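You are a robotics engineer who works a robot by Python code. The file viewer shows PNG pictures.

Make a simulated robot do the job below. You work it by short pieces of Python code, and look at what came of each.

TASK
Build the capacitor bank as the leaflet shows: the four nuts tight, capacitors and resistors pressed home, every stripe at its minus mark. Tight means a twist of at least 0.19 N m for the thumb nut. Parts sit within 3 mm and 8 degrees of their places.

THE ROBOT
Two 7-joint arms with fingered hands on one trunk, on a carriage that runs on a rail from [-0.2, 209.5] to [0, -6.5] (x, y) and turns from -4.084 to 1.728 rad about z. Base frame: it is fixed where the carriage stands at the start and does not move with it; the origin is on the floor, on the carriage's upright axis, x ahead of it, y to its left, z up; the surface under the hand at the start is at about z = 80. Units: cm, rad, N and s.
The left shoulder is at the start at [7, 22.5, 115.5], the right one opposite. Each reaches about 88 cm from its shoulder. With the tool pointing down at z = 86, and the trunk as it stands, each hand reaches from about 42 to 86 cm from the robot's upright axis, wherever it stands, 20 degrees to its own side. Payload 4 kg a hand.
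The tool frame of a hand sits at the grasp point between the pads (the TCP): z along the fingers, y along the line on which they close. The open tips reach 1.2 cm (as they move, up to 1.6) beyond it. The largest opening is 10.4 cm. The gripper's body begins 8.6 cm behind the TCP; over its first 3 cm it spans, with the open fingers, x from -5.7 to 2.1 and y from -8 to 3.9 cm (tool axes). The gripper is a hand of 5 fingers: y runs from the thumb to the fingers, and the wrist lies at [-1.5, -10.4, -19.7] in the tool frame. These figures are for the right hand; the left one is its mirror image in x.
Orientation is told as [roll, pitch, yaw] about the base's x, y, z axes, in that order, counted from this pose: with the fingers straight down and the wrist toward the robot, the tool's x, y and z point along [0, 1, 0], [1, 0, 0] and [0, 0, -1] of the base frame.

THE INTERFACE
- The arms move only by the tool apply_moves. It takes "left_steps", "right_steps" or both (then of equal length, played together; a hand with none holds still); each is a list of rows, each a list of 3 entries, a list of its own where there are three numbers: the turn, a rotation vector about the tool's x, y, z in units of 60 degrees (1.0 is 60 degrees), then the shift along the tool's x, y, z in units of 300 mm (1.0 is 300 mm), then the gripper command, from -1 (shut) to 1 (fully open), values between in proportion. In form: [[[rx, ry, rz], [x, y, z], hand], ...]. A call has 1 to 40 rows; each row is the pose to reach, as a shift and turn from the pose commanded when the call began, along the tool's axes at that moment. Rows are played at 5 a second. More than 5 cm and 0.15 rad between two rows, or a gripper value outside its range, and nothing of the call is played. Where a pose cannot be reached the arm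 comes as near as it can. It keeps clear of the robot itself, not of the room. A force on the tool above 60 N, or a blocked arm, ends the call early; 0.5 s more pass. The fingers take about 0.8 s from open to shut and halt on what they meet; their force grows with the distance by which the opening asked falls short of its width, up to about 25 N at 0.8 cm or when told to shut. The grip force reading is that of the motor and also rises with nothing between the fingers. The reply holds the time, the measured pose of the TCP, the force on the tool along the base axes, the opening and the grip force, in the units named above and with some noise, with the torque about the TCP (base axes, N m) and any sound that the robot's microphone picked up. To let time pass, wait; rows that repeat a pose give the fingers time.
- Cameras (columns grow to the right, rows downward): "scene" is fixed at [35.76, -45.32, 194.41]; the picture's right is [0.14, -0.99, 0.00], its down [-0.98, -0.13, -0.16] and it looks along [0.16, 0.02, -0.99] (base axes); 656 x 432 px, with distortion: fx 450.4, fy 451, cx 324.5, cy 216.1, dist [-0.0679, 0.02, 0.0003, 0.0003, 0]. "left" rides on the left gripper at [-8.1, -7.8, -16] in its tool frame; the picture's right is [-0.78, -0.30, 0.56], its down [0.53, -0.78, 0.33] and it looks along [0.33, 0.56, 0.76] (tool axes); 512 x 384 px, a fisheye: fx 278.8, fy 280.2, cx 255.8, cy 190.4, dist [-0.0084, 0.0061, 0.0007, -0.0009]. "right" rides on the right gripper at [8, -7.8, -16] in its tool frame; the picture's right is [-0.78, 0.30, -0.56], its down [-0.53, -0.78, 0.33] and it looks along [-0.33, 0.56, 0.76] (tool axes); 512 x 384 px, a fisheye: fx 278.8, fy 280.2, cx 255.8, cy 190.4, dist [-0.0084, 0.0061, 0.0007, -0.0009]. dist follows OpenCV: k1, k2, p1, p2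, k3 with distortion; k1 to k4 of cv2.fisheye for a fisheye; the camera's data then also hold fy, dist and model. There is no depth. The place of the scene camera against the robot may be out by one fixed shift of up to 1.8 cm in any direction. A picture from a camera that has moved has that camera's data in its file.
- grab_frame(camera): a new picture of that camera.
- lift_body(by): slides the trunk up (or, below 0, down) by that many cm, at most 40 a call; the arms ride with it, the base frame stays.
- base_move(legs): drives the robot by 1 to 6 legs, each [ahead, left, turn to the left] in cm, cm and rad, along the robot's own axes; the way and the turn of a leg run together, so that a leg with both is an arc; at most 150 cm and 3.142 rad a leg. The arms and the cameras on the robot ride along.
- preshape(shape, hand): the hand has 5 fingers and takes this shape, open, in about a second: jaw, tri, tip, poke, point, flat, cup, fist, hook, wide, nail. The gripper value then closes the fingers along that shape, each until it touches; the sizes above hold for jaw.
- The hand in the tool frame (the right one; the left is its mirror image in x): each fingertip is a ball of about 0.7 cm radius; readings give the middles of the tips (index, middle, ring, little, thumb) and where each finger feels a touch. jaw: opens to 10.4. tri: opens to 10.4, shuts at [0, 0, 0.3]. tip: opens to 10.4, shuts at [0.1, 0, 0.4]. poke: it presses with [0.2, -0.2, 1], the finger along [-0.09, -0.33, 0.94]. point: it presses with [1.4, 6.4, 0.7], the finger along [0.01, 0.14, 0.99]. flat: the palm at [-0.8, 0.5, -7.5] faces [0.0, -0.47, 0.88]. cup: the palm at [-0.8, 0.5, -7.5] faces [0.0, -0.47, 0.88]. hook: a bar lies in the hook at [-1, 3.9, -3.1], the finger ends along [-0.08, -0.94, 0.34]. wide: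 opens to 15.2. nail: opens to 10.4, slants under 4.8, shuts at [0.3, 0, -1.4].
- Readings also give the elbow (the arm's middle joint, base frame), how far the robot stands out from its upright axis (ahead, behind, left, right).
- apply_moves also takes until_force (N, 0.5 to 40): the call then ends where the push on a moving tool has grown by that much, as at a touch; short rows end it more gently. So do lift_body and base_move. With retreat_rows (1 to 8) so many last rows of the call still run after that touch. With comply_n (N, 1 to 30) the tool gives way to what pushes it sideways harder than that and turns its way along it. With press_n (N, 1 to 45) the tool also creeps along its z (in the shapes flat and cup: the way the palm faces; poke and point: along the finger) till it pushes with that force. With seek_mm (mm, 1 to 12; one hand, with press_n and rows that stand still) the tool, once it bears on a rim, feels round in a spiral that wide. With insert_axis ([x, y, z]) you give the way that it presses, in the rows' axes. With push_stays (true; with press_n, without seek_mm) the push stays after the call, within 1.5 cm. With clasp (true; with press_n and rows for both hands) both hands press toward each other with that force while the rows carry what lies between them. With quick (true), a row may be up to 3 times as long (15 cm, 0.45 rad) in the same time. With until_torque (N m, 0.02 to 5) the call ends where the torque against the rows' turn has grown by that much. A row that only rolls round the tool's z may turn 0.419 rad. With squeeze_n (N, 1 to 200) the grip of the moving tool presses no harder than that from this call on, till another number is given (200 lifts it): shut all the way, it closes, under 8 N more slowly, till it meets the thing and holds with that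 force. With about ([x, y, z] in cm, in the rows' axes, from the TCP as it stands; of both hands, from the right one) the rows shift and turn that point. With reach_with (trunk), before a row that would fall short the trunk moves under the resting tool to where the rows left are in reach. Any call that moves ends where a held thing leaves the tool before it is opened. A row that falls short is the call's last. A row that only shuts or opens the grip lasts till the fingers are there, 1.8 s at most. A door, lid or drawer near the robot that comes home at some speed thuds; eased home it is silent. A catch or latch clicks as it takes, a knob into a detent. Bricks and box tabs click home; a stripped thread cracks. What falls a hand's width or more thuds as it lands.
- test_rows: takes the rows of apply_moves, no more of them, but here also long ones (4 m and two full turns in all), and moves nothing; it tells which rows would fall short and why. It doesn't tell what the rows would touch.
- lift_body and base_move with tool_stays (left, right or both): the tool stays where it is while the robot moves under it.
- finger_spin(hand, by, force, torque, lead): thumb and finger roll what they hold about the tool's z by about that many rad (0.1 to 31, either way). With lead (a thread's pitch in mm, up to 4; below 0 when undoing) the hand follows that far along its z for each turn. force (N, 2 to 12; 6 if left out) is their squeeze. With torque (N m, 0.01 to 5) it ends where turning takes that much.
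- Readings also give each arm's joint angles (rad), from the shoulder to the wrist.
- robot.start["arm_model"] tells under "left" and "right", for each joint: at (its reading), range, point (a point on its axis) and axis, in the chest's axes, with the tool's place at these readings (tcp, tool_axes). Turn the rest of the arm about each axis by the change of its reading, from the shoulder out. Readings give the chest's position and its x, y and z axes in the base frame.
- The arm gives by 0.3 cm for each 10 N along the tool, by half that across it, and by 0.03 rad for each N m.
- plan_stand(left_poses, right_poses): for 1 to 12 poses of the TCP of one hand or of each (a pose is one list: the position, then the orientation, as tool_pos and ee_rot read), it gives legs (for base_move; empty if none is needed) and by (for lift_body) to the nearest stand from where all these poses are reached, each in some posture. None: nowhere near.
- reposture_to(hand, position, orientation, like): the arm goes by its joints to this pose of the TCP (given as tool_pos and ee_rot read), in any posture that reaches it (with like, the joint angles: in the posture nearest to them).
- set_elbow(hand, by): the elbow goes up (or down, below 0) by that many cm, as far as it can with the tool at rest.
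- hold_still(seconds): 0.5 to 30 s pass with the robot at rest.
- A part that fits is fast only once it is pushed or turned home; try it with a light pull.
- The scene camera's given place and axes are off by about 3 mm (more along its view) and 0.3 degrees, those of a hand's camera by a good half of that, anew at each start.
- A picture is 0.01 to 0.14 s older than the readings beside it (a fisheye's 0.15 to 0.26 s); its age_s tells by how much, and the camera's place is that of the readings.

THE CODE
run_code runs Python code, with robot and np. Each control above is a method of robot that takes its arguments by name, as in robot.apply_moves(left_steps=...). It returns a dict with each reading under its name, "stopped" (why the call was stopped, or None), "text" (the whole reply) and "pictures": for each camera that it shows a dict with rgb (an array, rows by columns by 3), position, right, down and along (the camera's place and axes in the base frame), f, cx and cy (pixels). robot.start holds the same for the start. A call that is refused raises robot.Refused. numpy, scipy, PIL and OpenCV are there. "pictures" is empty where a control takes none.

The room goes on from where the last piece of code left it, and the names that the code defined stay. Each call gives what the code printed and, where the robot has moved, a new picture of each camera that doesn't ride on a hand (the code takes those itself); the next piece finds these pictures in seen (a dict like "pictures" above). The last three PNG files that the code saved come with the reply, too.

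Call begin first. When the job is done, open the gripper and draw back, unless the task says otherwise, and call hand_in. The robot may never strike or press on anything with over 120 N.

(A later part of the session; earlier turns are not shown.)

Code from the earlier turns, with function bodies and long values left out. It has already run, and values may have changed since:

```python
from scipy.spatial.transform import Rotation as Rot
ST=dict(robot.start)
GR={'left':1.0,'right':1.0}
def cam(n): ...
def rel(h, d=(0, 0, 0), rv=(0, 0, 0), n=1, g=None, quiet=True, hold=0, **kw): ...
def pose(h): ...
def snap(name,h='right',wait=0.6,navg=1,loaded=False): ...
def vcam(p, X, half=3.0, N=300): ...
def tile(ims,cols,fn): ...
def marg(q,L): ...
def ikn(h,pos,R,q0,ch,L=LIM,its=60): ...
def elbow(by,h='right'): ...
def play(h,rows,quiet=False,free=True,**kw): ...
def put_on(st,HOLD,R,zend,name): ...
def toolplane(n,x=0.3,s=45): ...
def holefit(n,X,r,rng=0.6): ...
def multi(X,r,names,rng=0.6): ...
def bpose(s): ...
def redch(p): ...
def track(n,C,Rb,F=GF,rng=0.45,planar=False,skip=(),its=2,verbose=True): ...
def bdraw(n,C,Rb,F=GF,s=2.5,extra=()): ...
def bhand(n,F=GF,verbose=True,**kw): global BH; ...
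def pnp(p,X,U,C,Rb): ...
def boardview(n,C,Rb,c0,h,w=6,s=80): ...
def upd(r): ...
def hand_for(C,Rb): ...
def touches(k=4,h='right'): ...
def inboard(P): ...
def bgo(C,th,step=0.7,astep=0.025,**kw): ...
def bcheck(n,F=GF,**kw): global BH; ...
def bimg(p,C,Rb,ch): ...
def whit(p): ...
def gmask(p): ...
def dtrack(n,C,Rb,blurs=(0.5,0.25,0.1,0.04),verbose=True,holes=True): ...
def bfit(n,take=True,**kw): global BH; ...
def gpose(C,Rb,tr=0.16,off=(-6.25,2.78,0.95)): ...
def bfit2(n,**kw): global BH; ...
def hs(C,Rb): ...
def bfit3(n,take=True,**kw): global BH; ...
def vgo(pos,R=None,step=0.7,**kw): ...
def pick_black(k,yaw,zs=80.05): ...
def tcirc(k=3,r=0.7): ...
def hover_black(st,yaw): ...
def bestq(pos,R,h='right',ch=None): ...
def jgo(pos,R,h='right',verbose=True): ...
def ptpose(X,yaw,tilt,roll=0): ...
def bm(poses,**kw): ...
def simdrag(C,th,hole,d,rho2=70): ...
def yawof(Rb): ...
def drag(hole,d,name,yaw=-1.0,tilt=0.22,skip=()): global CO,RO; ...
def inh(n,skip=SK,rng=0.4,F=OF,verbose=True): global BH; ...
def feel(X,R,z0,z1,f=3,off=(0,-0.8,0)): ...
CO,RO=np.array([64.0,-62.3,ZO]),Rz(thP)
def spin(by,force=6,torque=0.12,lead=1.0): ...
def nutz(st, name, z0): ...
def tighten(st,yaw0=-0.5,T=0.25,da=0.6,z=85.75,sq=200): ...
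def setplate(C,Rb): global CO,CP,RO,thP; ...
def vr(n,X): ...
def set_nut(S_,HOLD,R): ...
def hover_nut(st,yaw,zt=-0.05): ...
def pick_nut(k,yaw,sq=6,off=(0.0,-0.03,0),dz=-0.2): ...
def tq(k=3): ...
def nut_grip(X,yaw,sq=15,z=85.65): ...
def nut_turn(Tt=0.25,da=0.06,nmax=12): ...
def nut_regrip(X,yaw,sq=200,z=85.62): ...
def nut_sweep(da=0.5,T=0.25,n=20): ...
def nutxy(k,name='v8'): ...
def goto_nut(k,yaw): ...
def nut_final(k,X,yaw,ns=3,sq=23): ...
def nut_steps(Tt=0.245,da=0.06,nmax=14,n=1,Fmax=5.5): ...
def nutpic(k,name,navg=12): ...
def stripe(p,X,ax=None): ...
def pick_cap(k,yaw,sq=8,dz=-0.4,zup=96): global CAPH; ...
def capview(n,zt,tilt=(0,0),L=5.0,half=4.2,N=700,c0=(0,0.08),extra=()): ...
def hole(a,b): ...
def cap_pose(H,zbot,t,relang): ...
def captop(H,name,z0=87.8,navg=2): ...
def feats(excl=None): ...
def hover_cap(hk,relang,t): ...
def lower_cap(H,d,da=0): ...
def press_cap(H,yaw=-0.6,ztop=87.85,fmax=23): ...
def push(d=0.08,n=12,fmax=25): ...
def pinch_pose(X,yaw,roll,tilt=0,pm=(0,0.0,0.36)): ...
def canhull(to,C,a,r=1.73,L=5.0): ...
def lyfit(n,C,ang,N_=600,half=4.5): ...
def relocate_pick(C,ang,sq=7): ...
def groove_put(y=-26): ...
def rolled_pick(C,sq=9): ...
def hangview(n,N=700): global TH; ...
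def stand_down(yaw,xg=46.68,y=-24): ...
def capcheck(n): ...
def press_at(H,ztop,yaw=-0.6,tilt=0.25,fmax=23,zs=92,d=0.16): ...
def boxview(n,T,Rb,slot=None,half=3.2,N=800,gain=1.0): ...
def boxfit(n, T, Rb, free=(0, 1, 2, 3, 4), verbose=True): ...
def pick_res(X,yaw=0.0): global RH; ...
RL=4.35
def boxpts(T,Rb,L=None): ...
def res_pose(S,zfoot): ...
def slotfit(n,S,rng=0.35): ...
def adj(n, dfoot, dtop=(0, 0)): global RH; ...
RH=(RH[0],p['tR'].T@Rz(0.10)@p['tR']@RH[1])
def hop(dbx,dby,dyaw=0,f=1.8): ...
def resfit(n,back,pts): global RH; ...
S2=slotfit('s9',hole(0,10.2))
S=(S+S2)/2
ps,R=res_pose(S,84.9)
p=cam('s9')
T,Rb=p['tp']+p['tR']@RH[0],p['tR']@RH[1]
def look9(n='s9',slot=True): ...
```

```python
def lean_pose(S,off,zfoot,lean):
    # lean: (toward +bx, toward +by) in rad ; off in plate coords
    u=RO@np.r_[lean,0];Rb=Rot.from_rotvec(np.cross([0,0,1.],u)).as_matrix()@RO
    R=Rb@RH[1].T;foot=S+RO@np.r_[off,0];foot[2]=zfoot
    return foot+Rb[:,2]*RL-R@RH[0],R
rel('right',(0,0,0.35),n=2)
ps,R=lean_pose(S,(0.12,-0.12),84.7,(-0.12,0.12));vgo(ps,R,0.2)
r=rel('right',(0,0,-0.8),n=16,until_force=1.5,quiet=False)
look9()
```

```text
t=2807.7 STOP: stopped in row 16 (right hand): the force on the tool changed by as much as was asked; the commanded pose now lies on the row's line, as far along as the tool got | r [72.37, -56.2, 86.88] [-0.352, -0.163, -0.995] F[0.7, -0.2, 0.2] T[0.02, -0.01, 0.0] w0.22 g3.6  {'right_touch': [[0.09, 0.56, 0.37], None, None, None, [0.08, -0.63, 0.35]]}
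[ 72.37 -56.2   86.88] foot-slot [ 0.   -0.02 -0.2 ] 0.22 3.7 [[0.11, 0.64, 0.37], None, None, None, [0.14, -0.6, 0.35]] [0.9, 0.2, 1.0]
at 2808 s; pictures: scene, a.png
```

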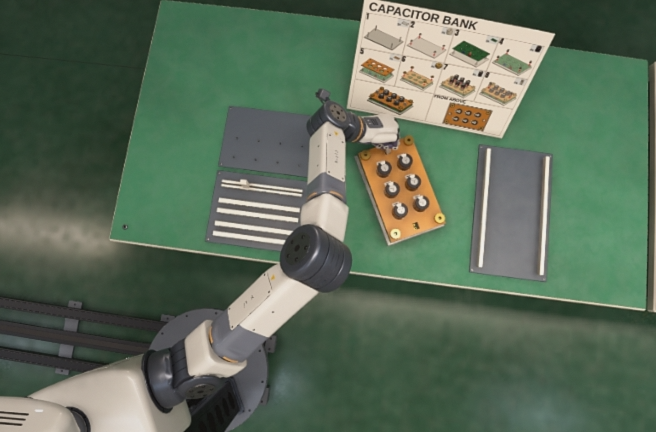

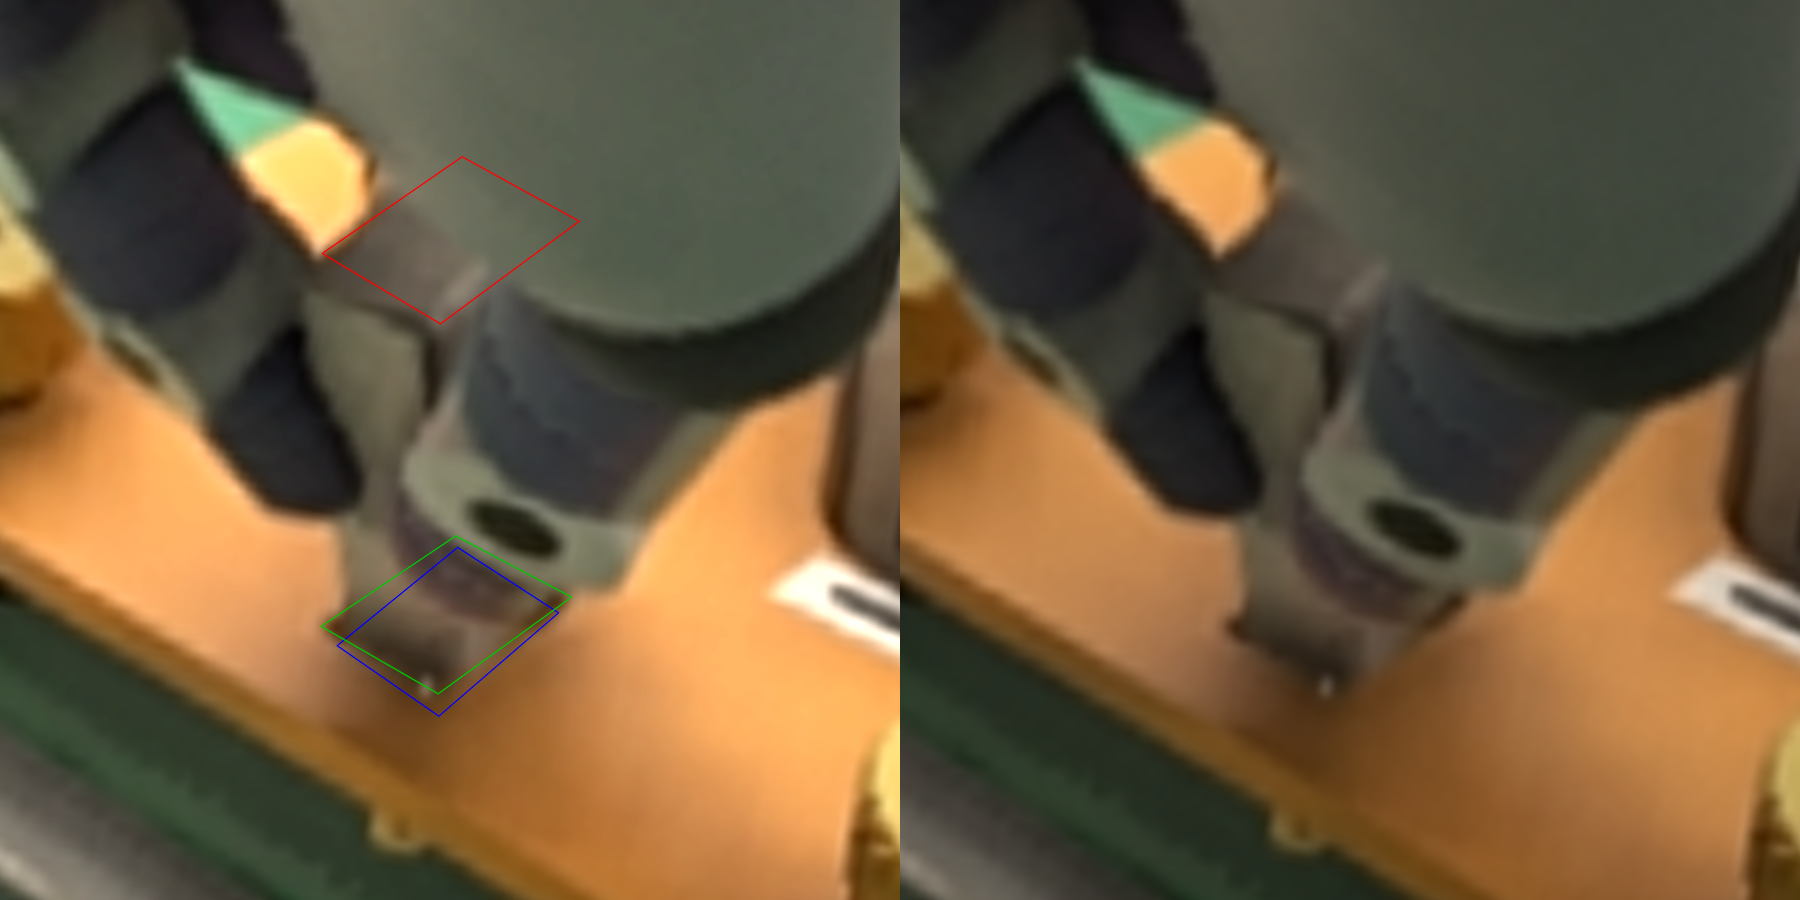

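```python
rel('right',RO@[-0.08,0.25,0.08],n=4,hold=1)
look9()
```

```text
[ 72.46 -56.14  86.83] foot-slot [ 0.09  0.02 -0.29] 0.32 3.5 [[0.14, 0.6, 0.38], None, None, None, [0.05, -0.57, 0.2]] [0.4, -0.4, 1.0]
at 2810 s; pictures: scene, a.png
```

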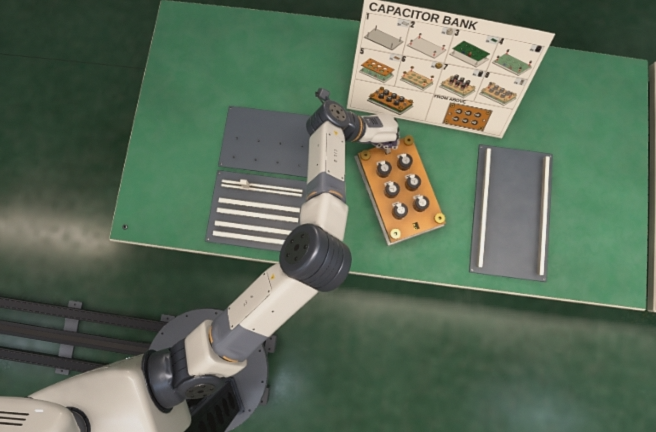

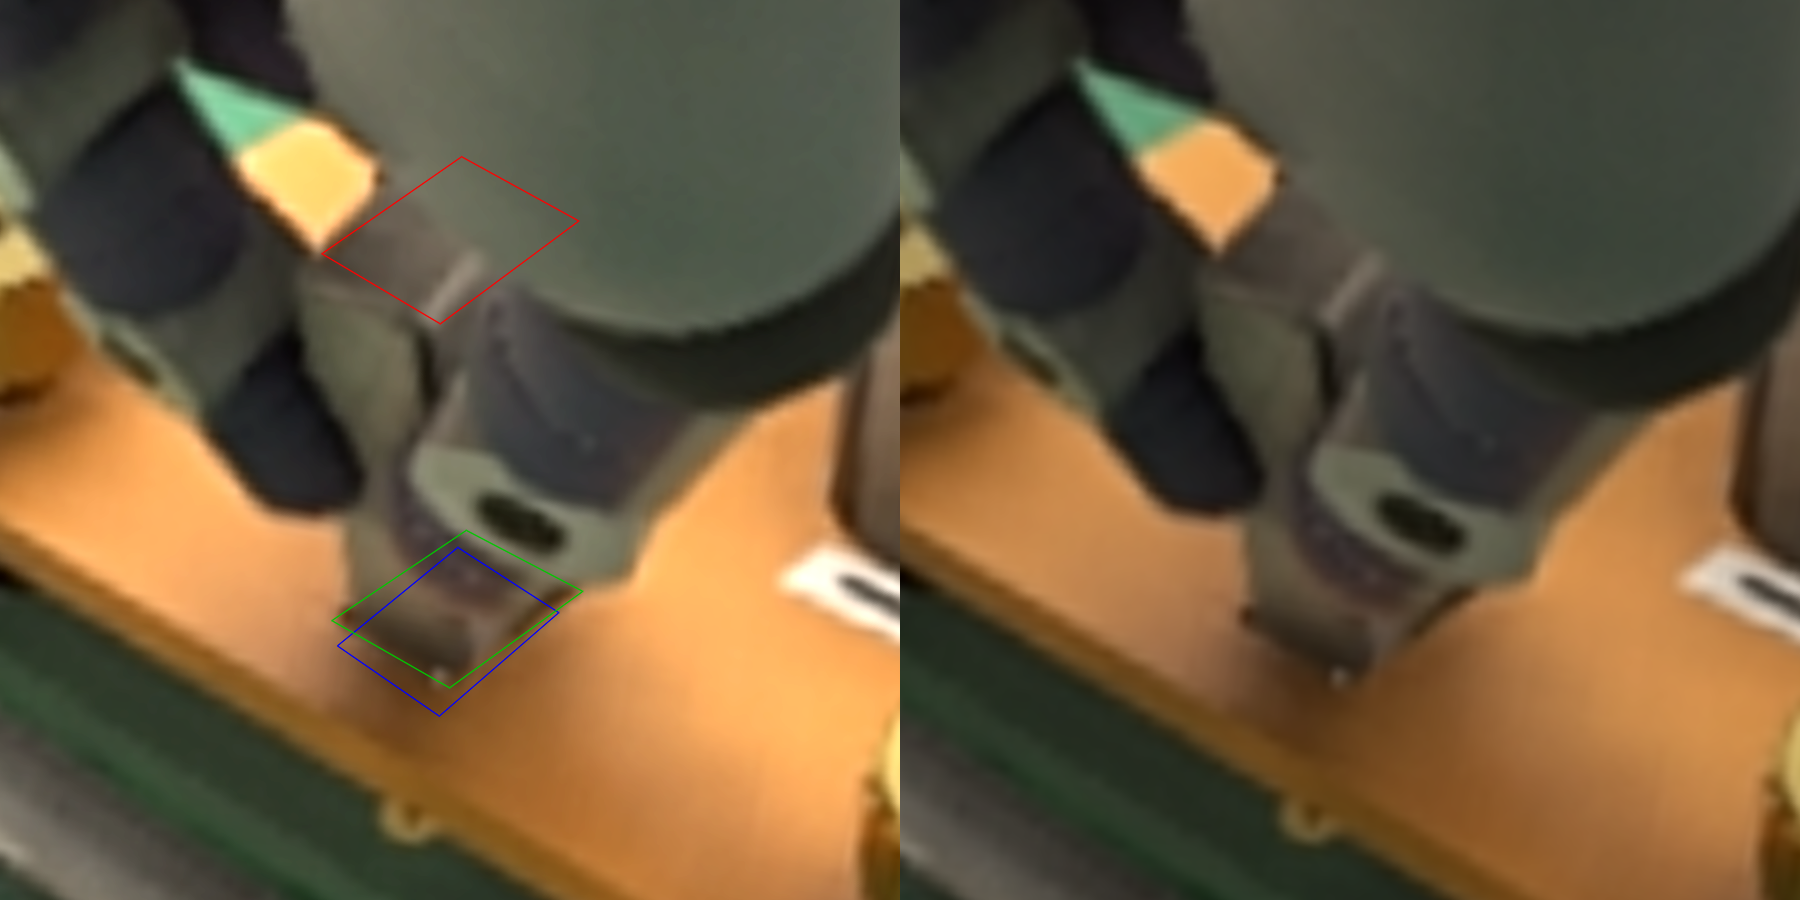

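```python
rel('right',RO@[-0.05,0.12,0.25],n=4,hold=1)
look9()
```

```text
[ 72.53 -56.05  87.1 ] foot-slot [0.01 0.21 0.09] 0.32 4.0 [[0.13, 0.54, 0.45], None, None, None, [0.0, -0.65, 0.32]] [-0.8, -0.7, 0.0]
at 2812 s; pictures: scene, a.png
```

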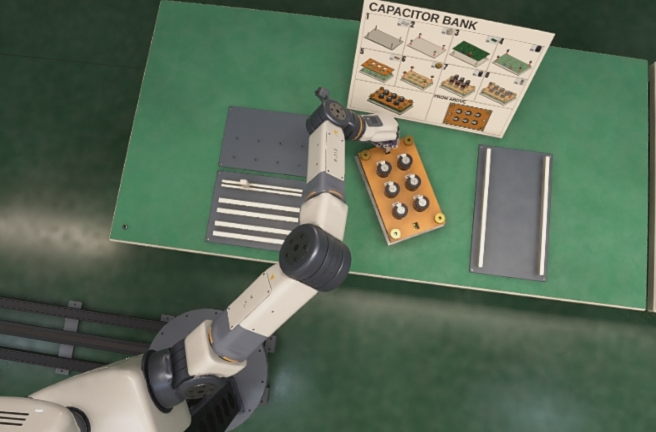

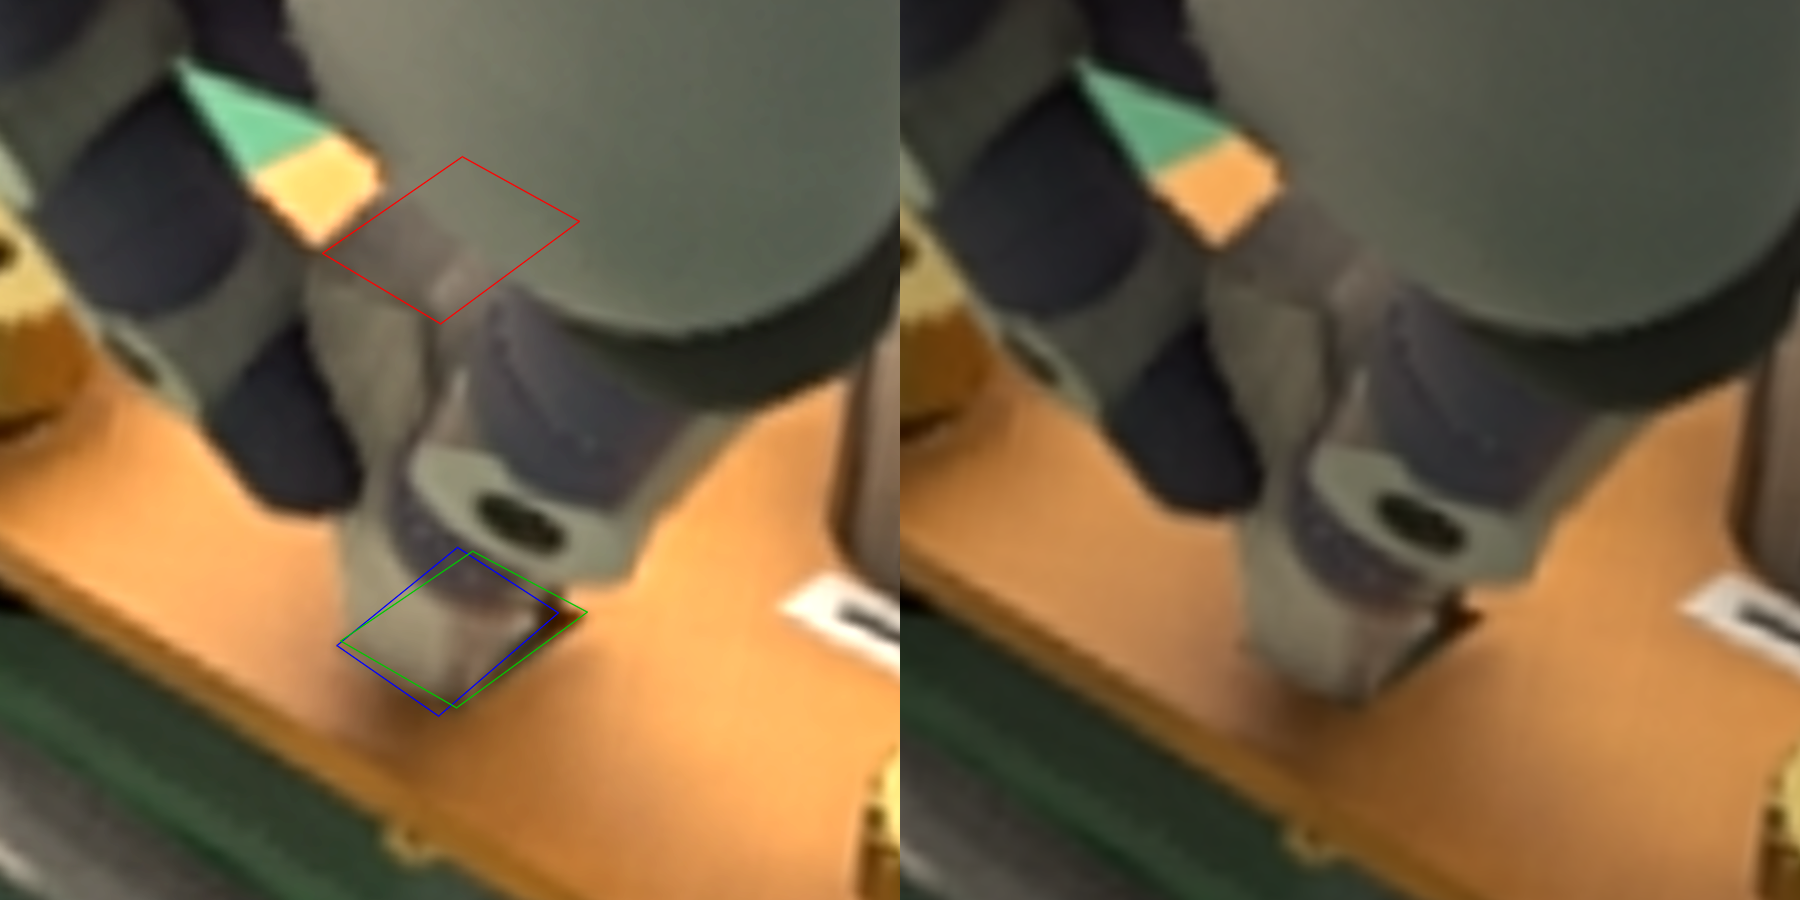

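```python
r=rel('right',RO@[-0.03,-0.03,-0.7],n=16,until_force=1.5,quiet=False)
look9()
```

```text
t=2813.1 STOP: stopped in row 5 (right hand): the force on the tool changed by as much as was asked; the commanded pose now lies on the row's line, as far along as the tool got | r [72.55, -56.04, 86.99] [-0.352, -0.161, -0.995] F[1.0, -0.6, 0.4] T[-0.01, -0.01, -0.03] w0.31 g3.6  {'right_touch': [[0.15, 0.6, 0.39], None, None, None, [0.09, -0.64, 0.33]]}
[ 72.55 -56.04  86.99] foot-slot [ 0.01  0.24 -0.  ] 0.31 4.1 [[0.14, 0.61, 0.38], None, None, None, [0.18, -0.57, 0.34]] [-0.2, -0.7, 0.7]
at 2814 s; pictures: scene, a.png
```

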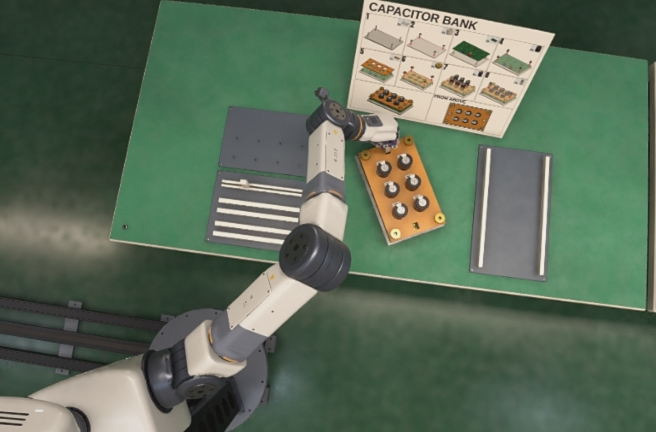

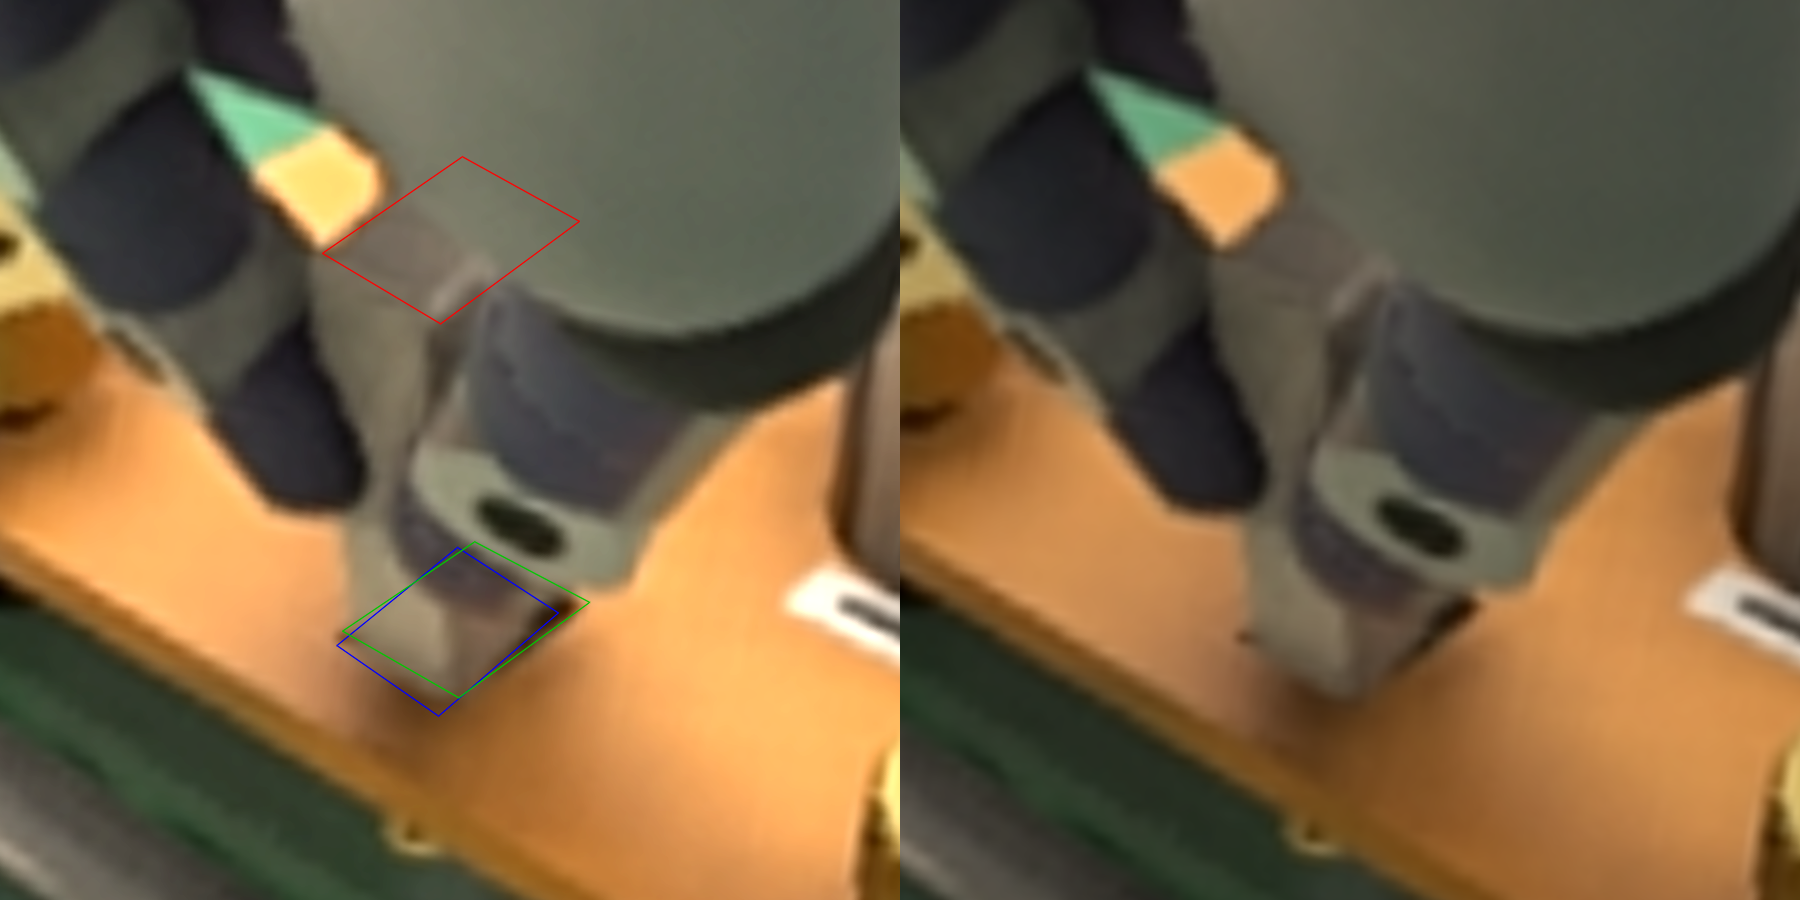

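```python
r=rel('right',RO@[0.02,-0.05,-0.5],n=10,until_force=2.5,quiet=False)
look9()
```

```text
t=2815.4 STOP: stopped in row 6 (right hand): the force on the tool changed by as much as was asked; the commanded pose now lies on the row's line, as far along as the tool got | r [72.4, -56.0, 87.0] [-0.352, -0.163, -0.995] F[0.5, 0.1, 1.7] T[-0.03, -0.01, -0.02] w0.29 g3.5  {'right_touch': [[0.11, 0.63, 0.43], None, None, None, [0.06, -0.58, 0.29]]}
[ 72.4 -56.   87. ] foot-slot [0.01 0.12 0.01] 0.29 3.5 [[0.1, 0.63, 0.39], None, None, None, [0.12, -0.59, 0.3]] [0.1, 0.0, 1.8]
at 2816 s; pictures: scene, a.png
```

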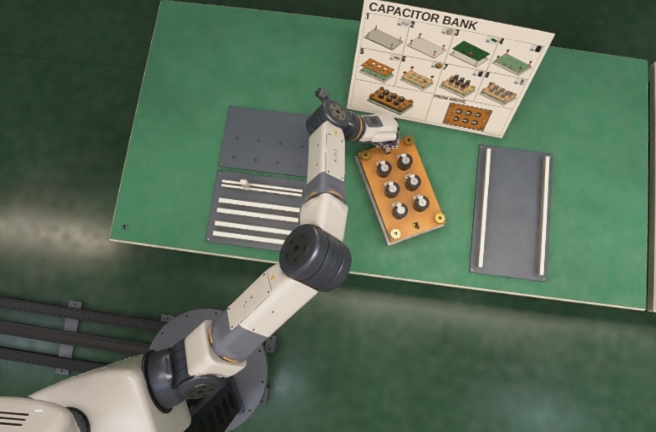

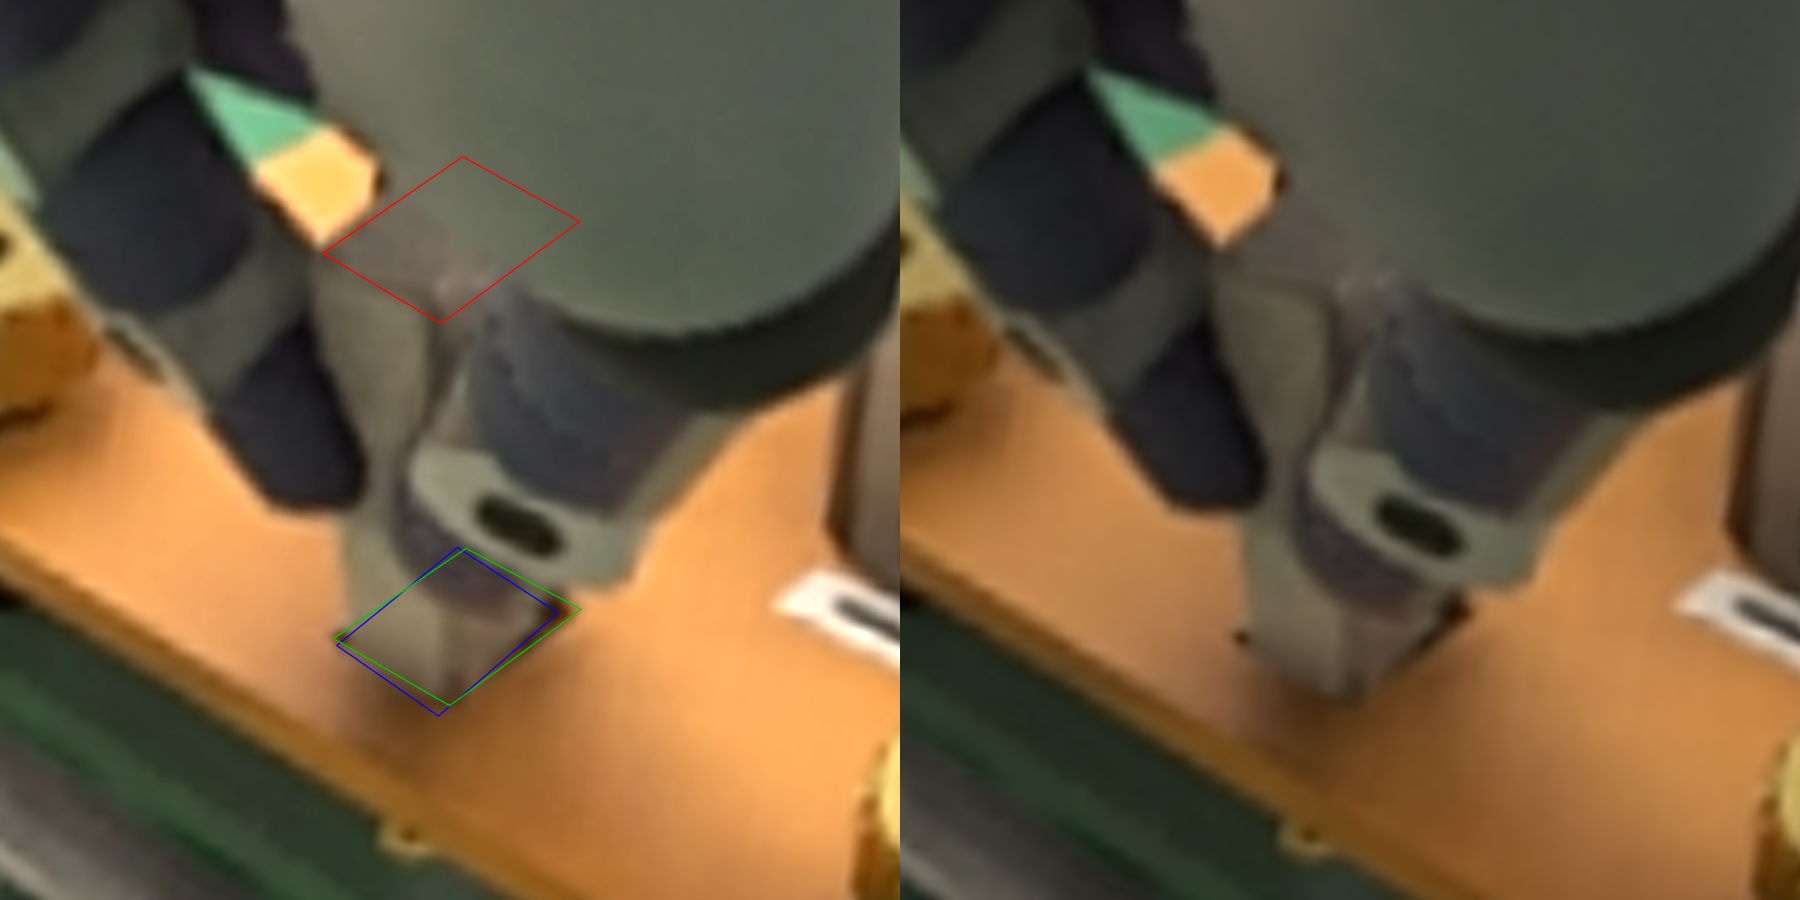

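```python
def path(pts,h='right',quiet=False,**kw):
    # pts: list of (plate-frame shift, n rows[, lean change])
    p0,Ra=pose(h);rows=[];c=np.zeros(3);cr=np.zeros(3);foot=Ra@(RH[0]-RH[1][:,2]*RL)
    for q in pts:
        d=RO@np.array(q[0],float);n=q[1];rv=np.cross([0,0,1.],RO@np.r_[q[2][:2],0])+[0,0,q[2][2]] if len(q)>2 else cr
        for s in np.arange(1,n+1)/n:
            dd=c+(d-c)*s;rr=cr+(rv-cr)*s;dd=dd+foot-Rot.from_rotvec(rr).apply(foot)
            rows.append([(Ra.T@rr/(np.pi/3)).tolist(),(Ra.T@dd/30).tolist(),float(GR[h])])
        c=d;cr=rv
    return play(h,rows,quiet,**kw)
path([((0,0,0.15),2),((0.07,-0.08,0.15),2),((0.07,-0.08,0.15),1),((0.07,-0.08,-0.7),16)],until_force=2.5)
look9()
```

```text
t=2818.6 STOP: stopped in row 11 (right hand): the force on the tool changed by as much as was asked; the commanded pose now lies on the row's line, as far along as the tool got | r [72.55, -56.14, 87.02] [-0.352, -0.163, -0.995] F[0.6, -1.0, 1.5] T[-0.01, -0.01, 0.01] w0.23 g3.5  {'right_touch': [[0.09, 0.66, 0.43], None, None, None, [-0.09, -0.54, 0.32]]}
[ 72.55 -56.14  87.02] foot-slot [0.1  0.18 0.05] 0.23 3.5 [[0.16, 0.53, 0.46], None, None, None, [0.08, -0.61, 0.3]] [-0.3, -0.9, 1.0]
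at 2819 s; pictures: scene, a.png
```

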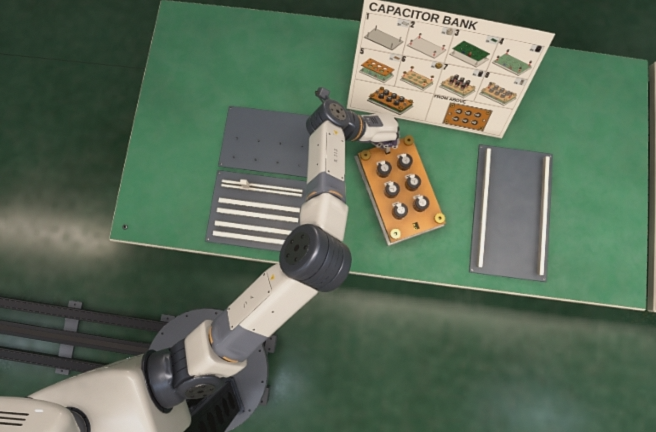

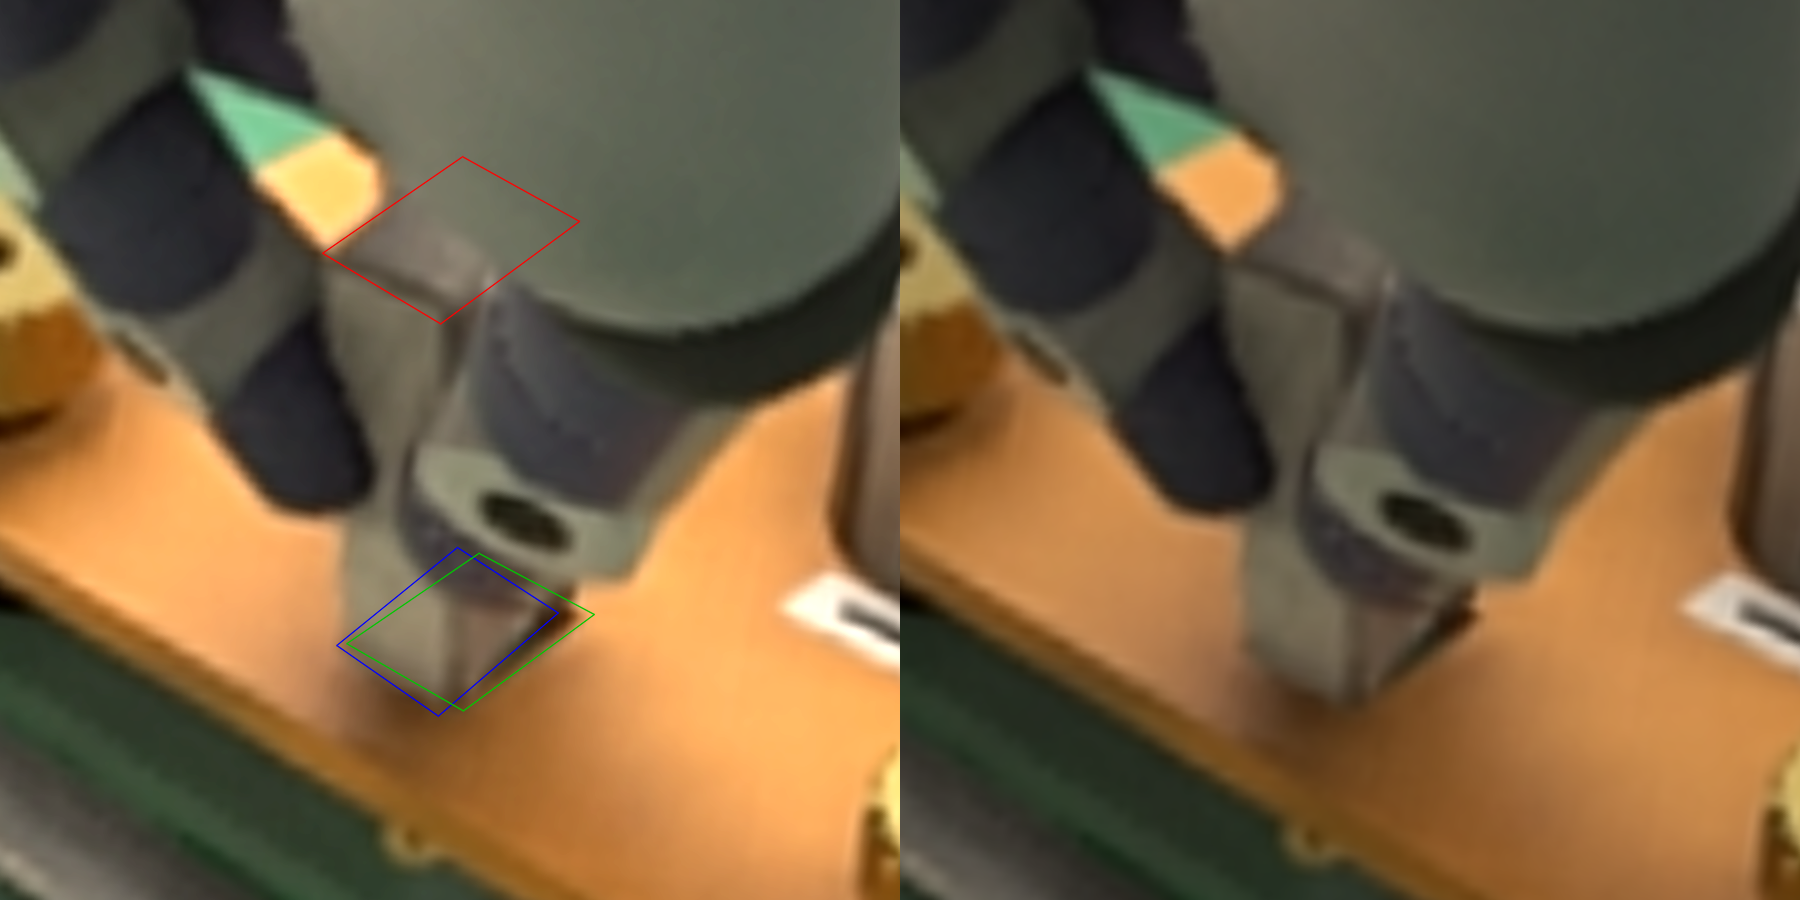

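```python
p0,Ra=pose('right');ax=(Ra.T@np.array([0,0,-1.])).tolist()
r=path([((-0.03,-0.28,0),10),((-0.03,-0.28,0),2),((-0.15,0.1,0),12),((-0.15,0.1,0),2)],press_n=1.5,insert_axis=ax)
print(r['text'][-600:])
look9()
```

```text
t=2824.6 | r [72.48, -55.98, 87.06] [-0.352, -0.161, -0.995] F[-0.7, -0.7, 0.7] T[-0.01, 0.0, 0.02] w0.19 g3.4  {'right_mean force': [0.03, -0.01, 0.89], 'right_touch': [[0.09, 0.67, 0.39], None, None, None, [0.05, -0.57, 0.29]]}
: [[0.25, 0.73, 0.37], [-0.88, -0.3, -5.38], [-2.51, -0.54, -6.24], [-3.6, -0.66, -6.74], [0.02, -0.88, 0.12]]
right_touch: [[0.09, 0.67, 0.39], -, -, -, [0.05, -0.57, 0.29]]
right_joint angles: [-0.55, 2.107, -0.112, 1.239, 1.361, -1.227, 1.407]
right_elbow: [40.27, -43.72, 116.89]
right joints allow a turn about the tool's z of: [0.873, -1.92]
trunk travel left (down, up): [-52.5, 41.5]
robot x, y, heading: [-0.08, -6.66, 0.493]
stands out: [124.1, 22.8, 215.5, 81.1]
chest position: [-0.04, -6.63, 103.01]
chest axes: [[0.8797, 0.4755, 0.0001], [-0.4755, 0.8797, -0.0001], [-0.0001, 0.0, 1.0]]
[ 72.48 -55.98  87.06] foot-slot [-0.12  0.19  0.07] 0.19 3.0 [[0.08, 0.6, 0.48], None, None, None, [-0.04, -0.6, 0.27]] [0.8, 0.2, 0.1]
at 2825 s; pictures: scene, a.png
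```

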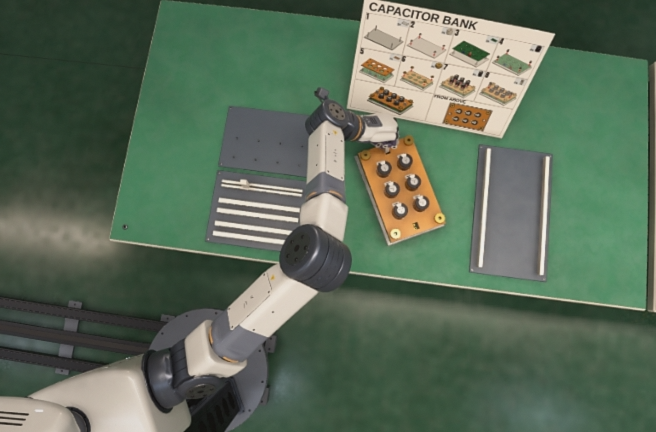

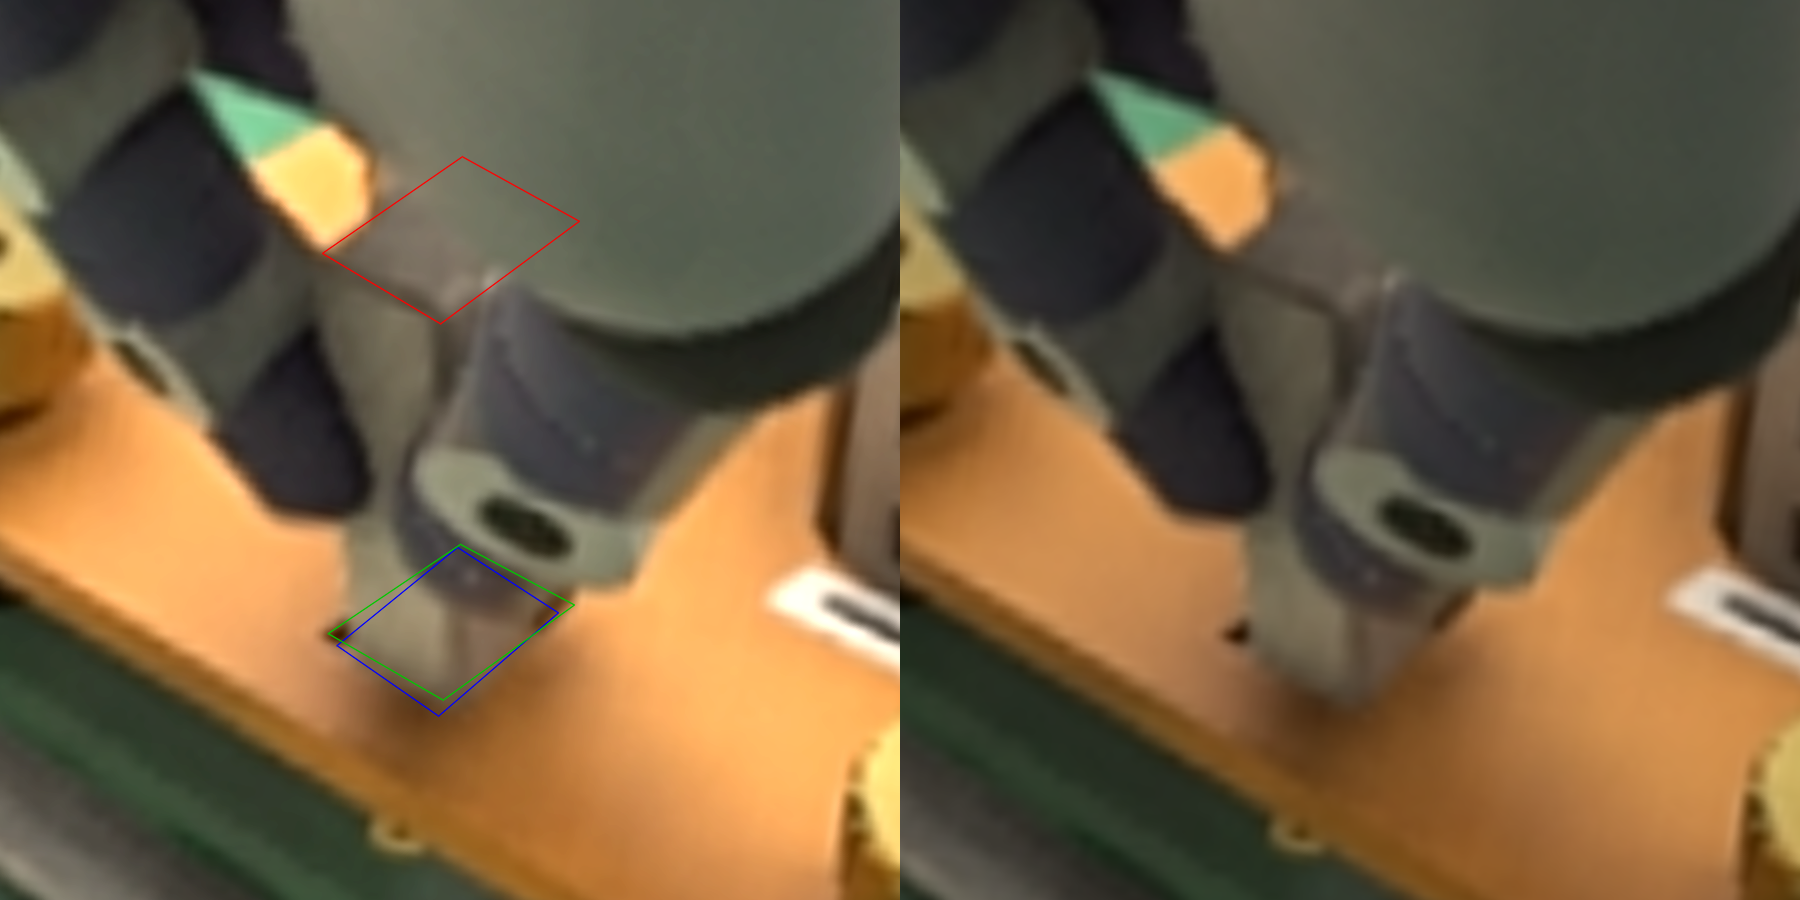

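```python
p0,Ra=pose('right');ax=(Ra.T@np.array([0,0,-1.])).tolist()
r=path([((0.2,-0.3,0),12),((0.2,-0.3,0),5)],press_n=1.8,insert_axis=ax)
look9()
```

```text
t=2828.8 | r [72.39, -56.22, 87.08] [-0.352, -0.161, -0.995] F[-0.6, 0.7, 1.4] T[0.03, 0.0, -0.01] w0.19 g3.7  {'right_mean force': [-0.18, 0.26, 1.85], 'right_touch': [[0.09, 0.52, 0.42], None, None, None, [0.04, -0.57, 0.3]]}
[ 72.39 -56.22  87.08] foot-slot [ 0.06  0.04 -0.01] 0.19 3.1 [[0.11, 0.57, 0.33], None, None, None, [0.13, -0.64, 0.29]] [0.5, -0.1, 1.5]
at 2829 s; pictures: scene, a.png
```

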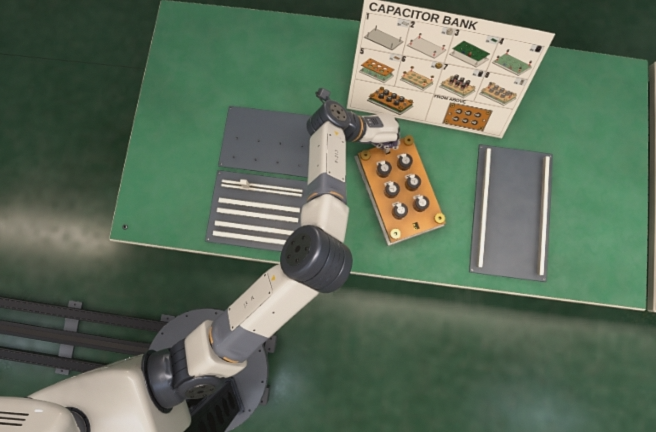

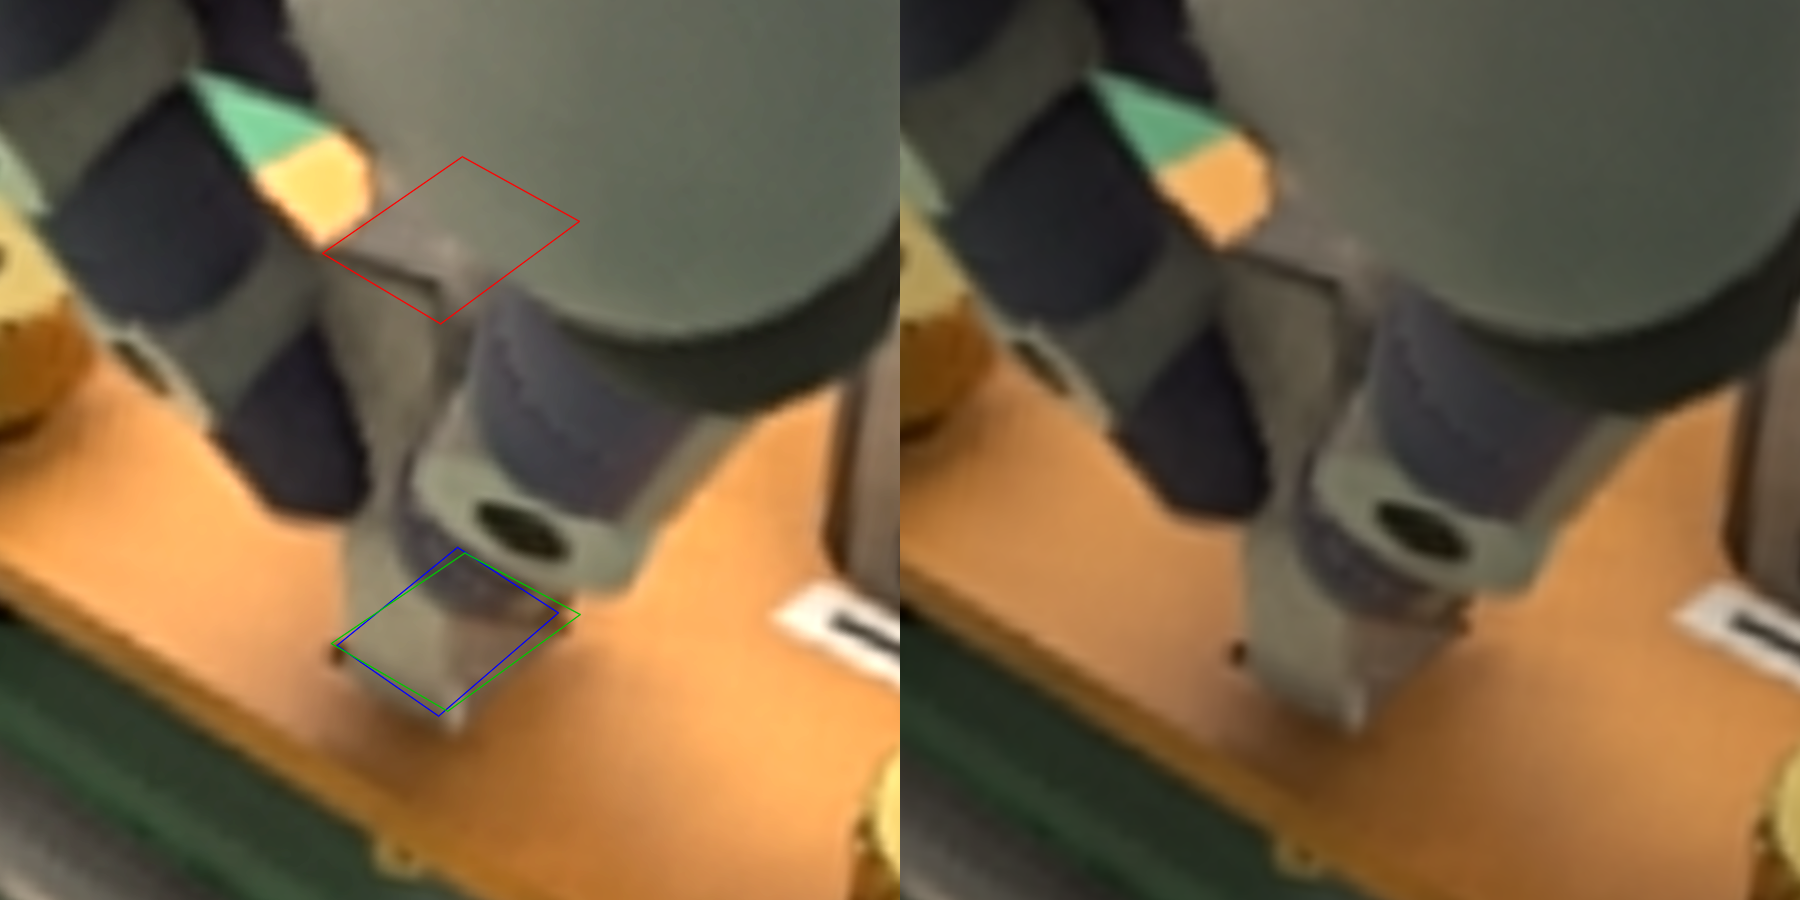

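```python
path([((0,0,0.22),2),((0,0,0.22),2),((0,0,-0.7),18)],until_force=2.0)
look9()
```

```text
t=2832.3 STOP: stopped in row 12 (right hand): the force on the tool changed by as much as was asked; the commanded pose now lies on the row's line, as far along as the tool got | r [72.36, -56.26, 87.11] [-0.352, -0.161, -0.995] F[0.5, -0.4, 0.9] T[0.04, 0.03, 0.03] w0.08 g3.5  {'right_touch': [[0.12, 0.66, 0.41], None, None, None, [0.11, -0.64, 0.38]]}
[ 72.36 -56.26  87.11] foot-slot [ 0.09 -0.    0.02] 0.08 3.4 [[0.12, 0.57, 0.38], None, None, None, [0.17, -0.61, 0.24]] [0.2, -0.6, 1.0]
at 2833 s; pictures: scene, a.png
```

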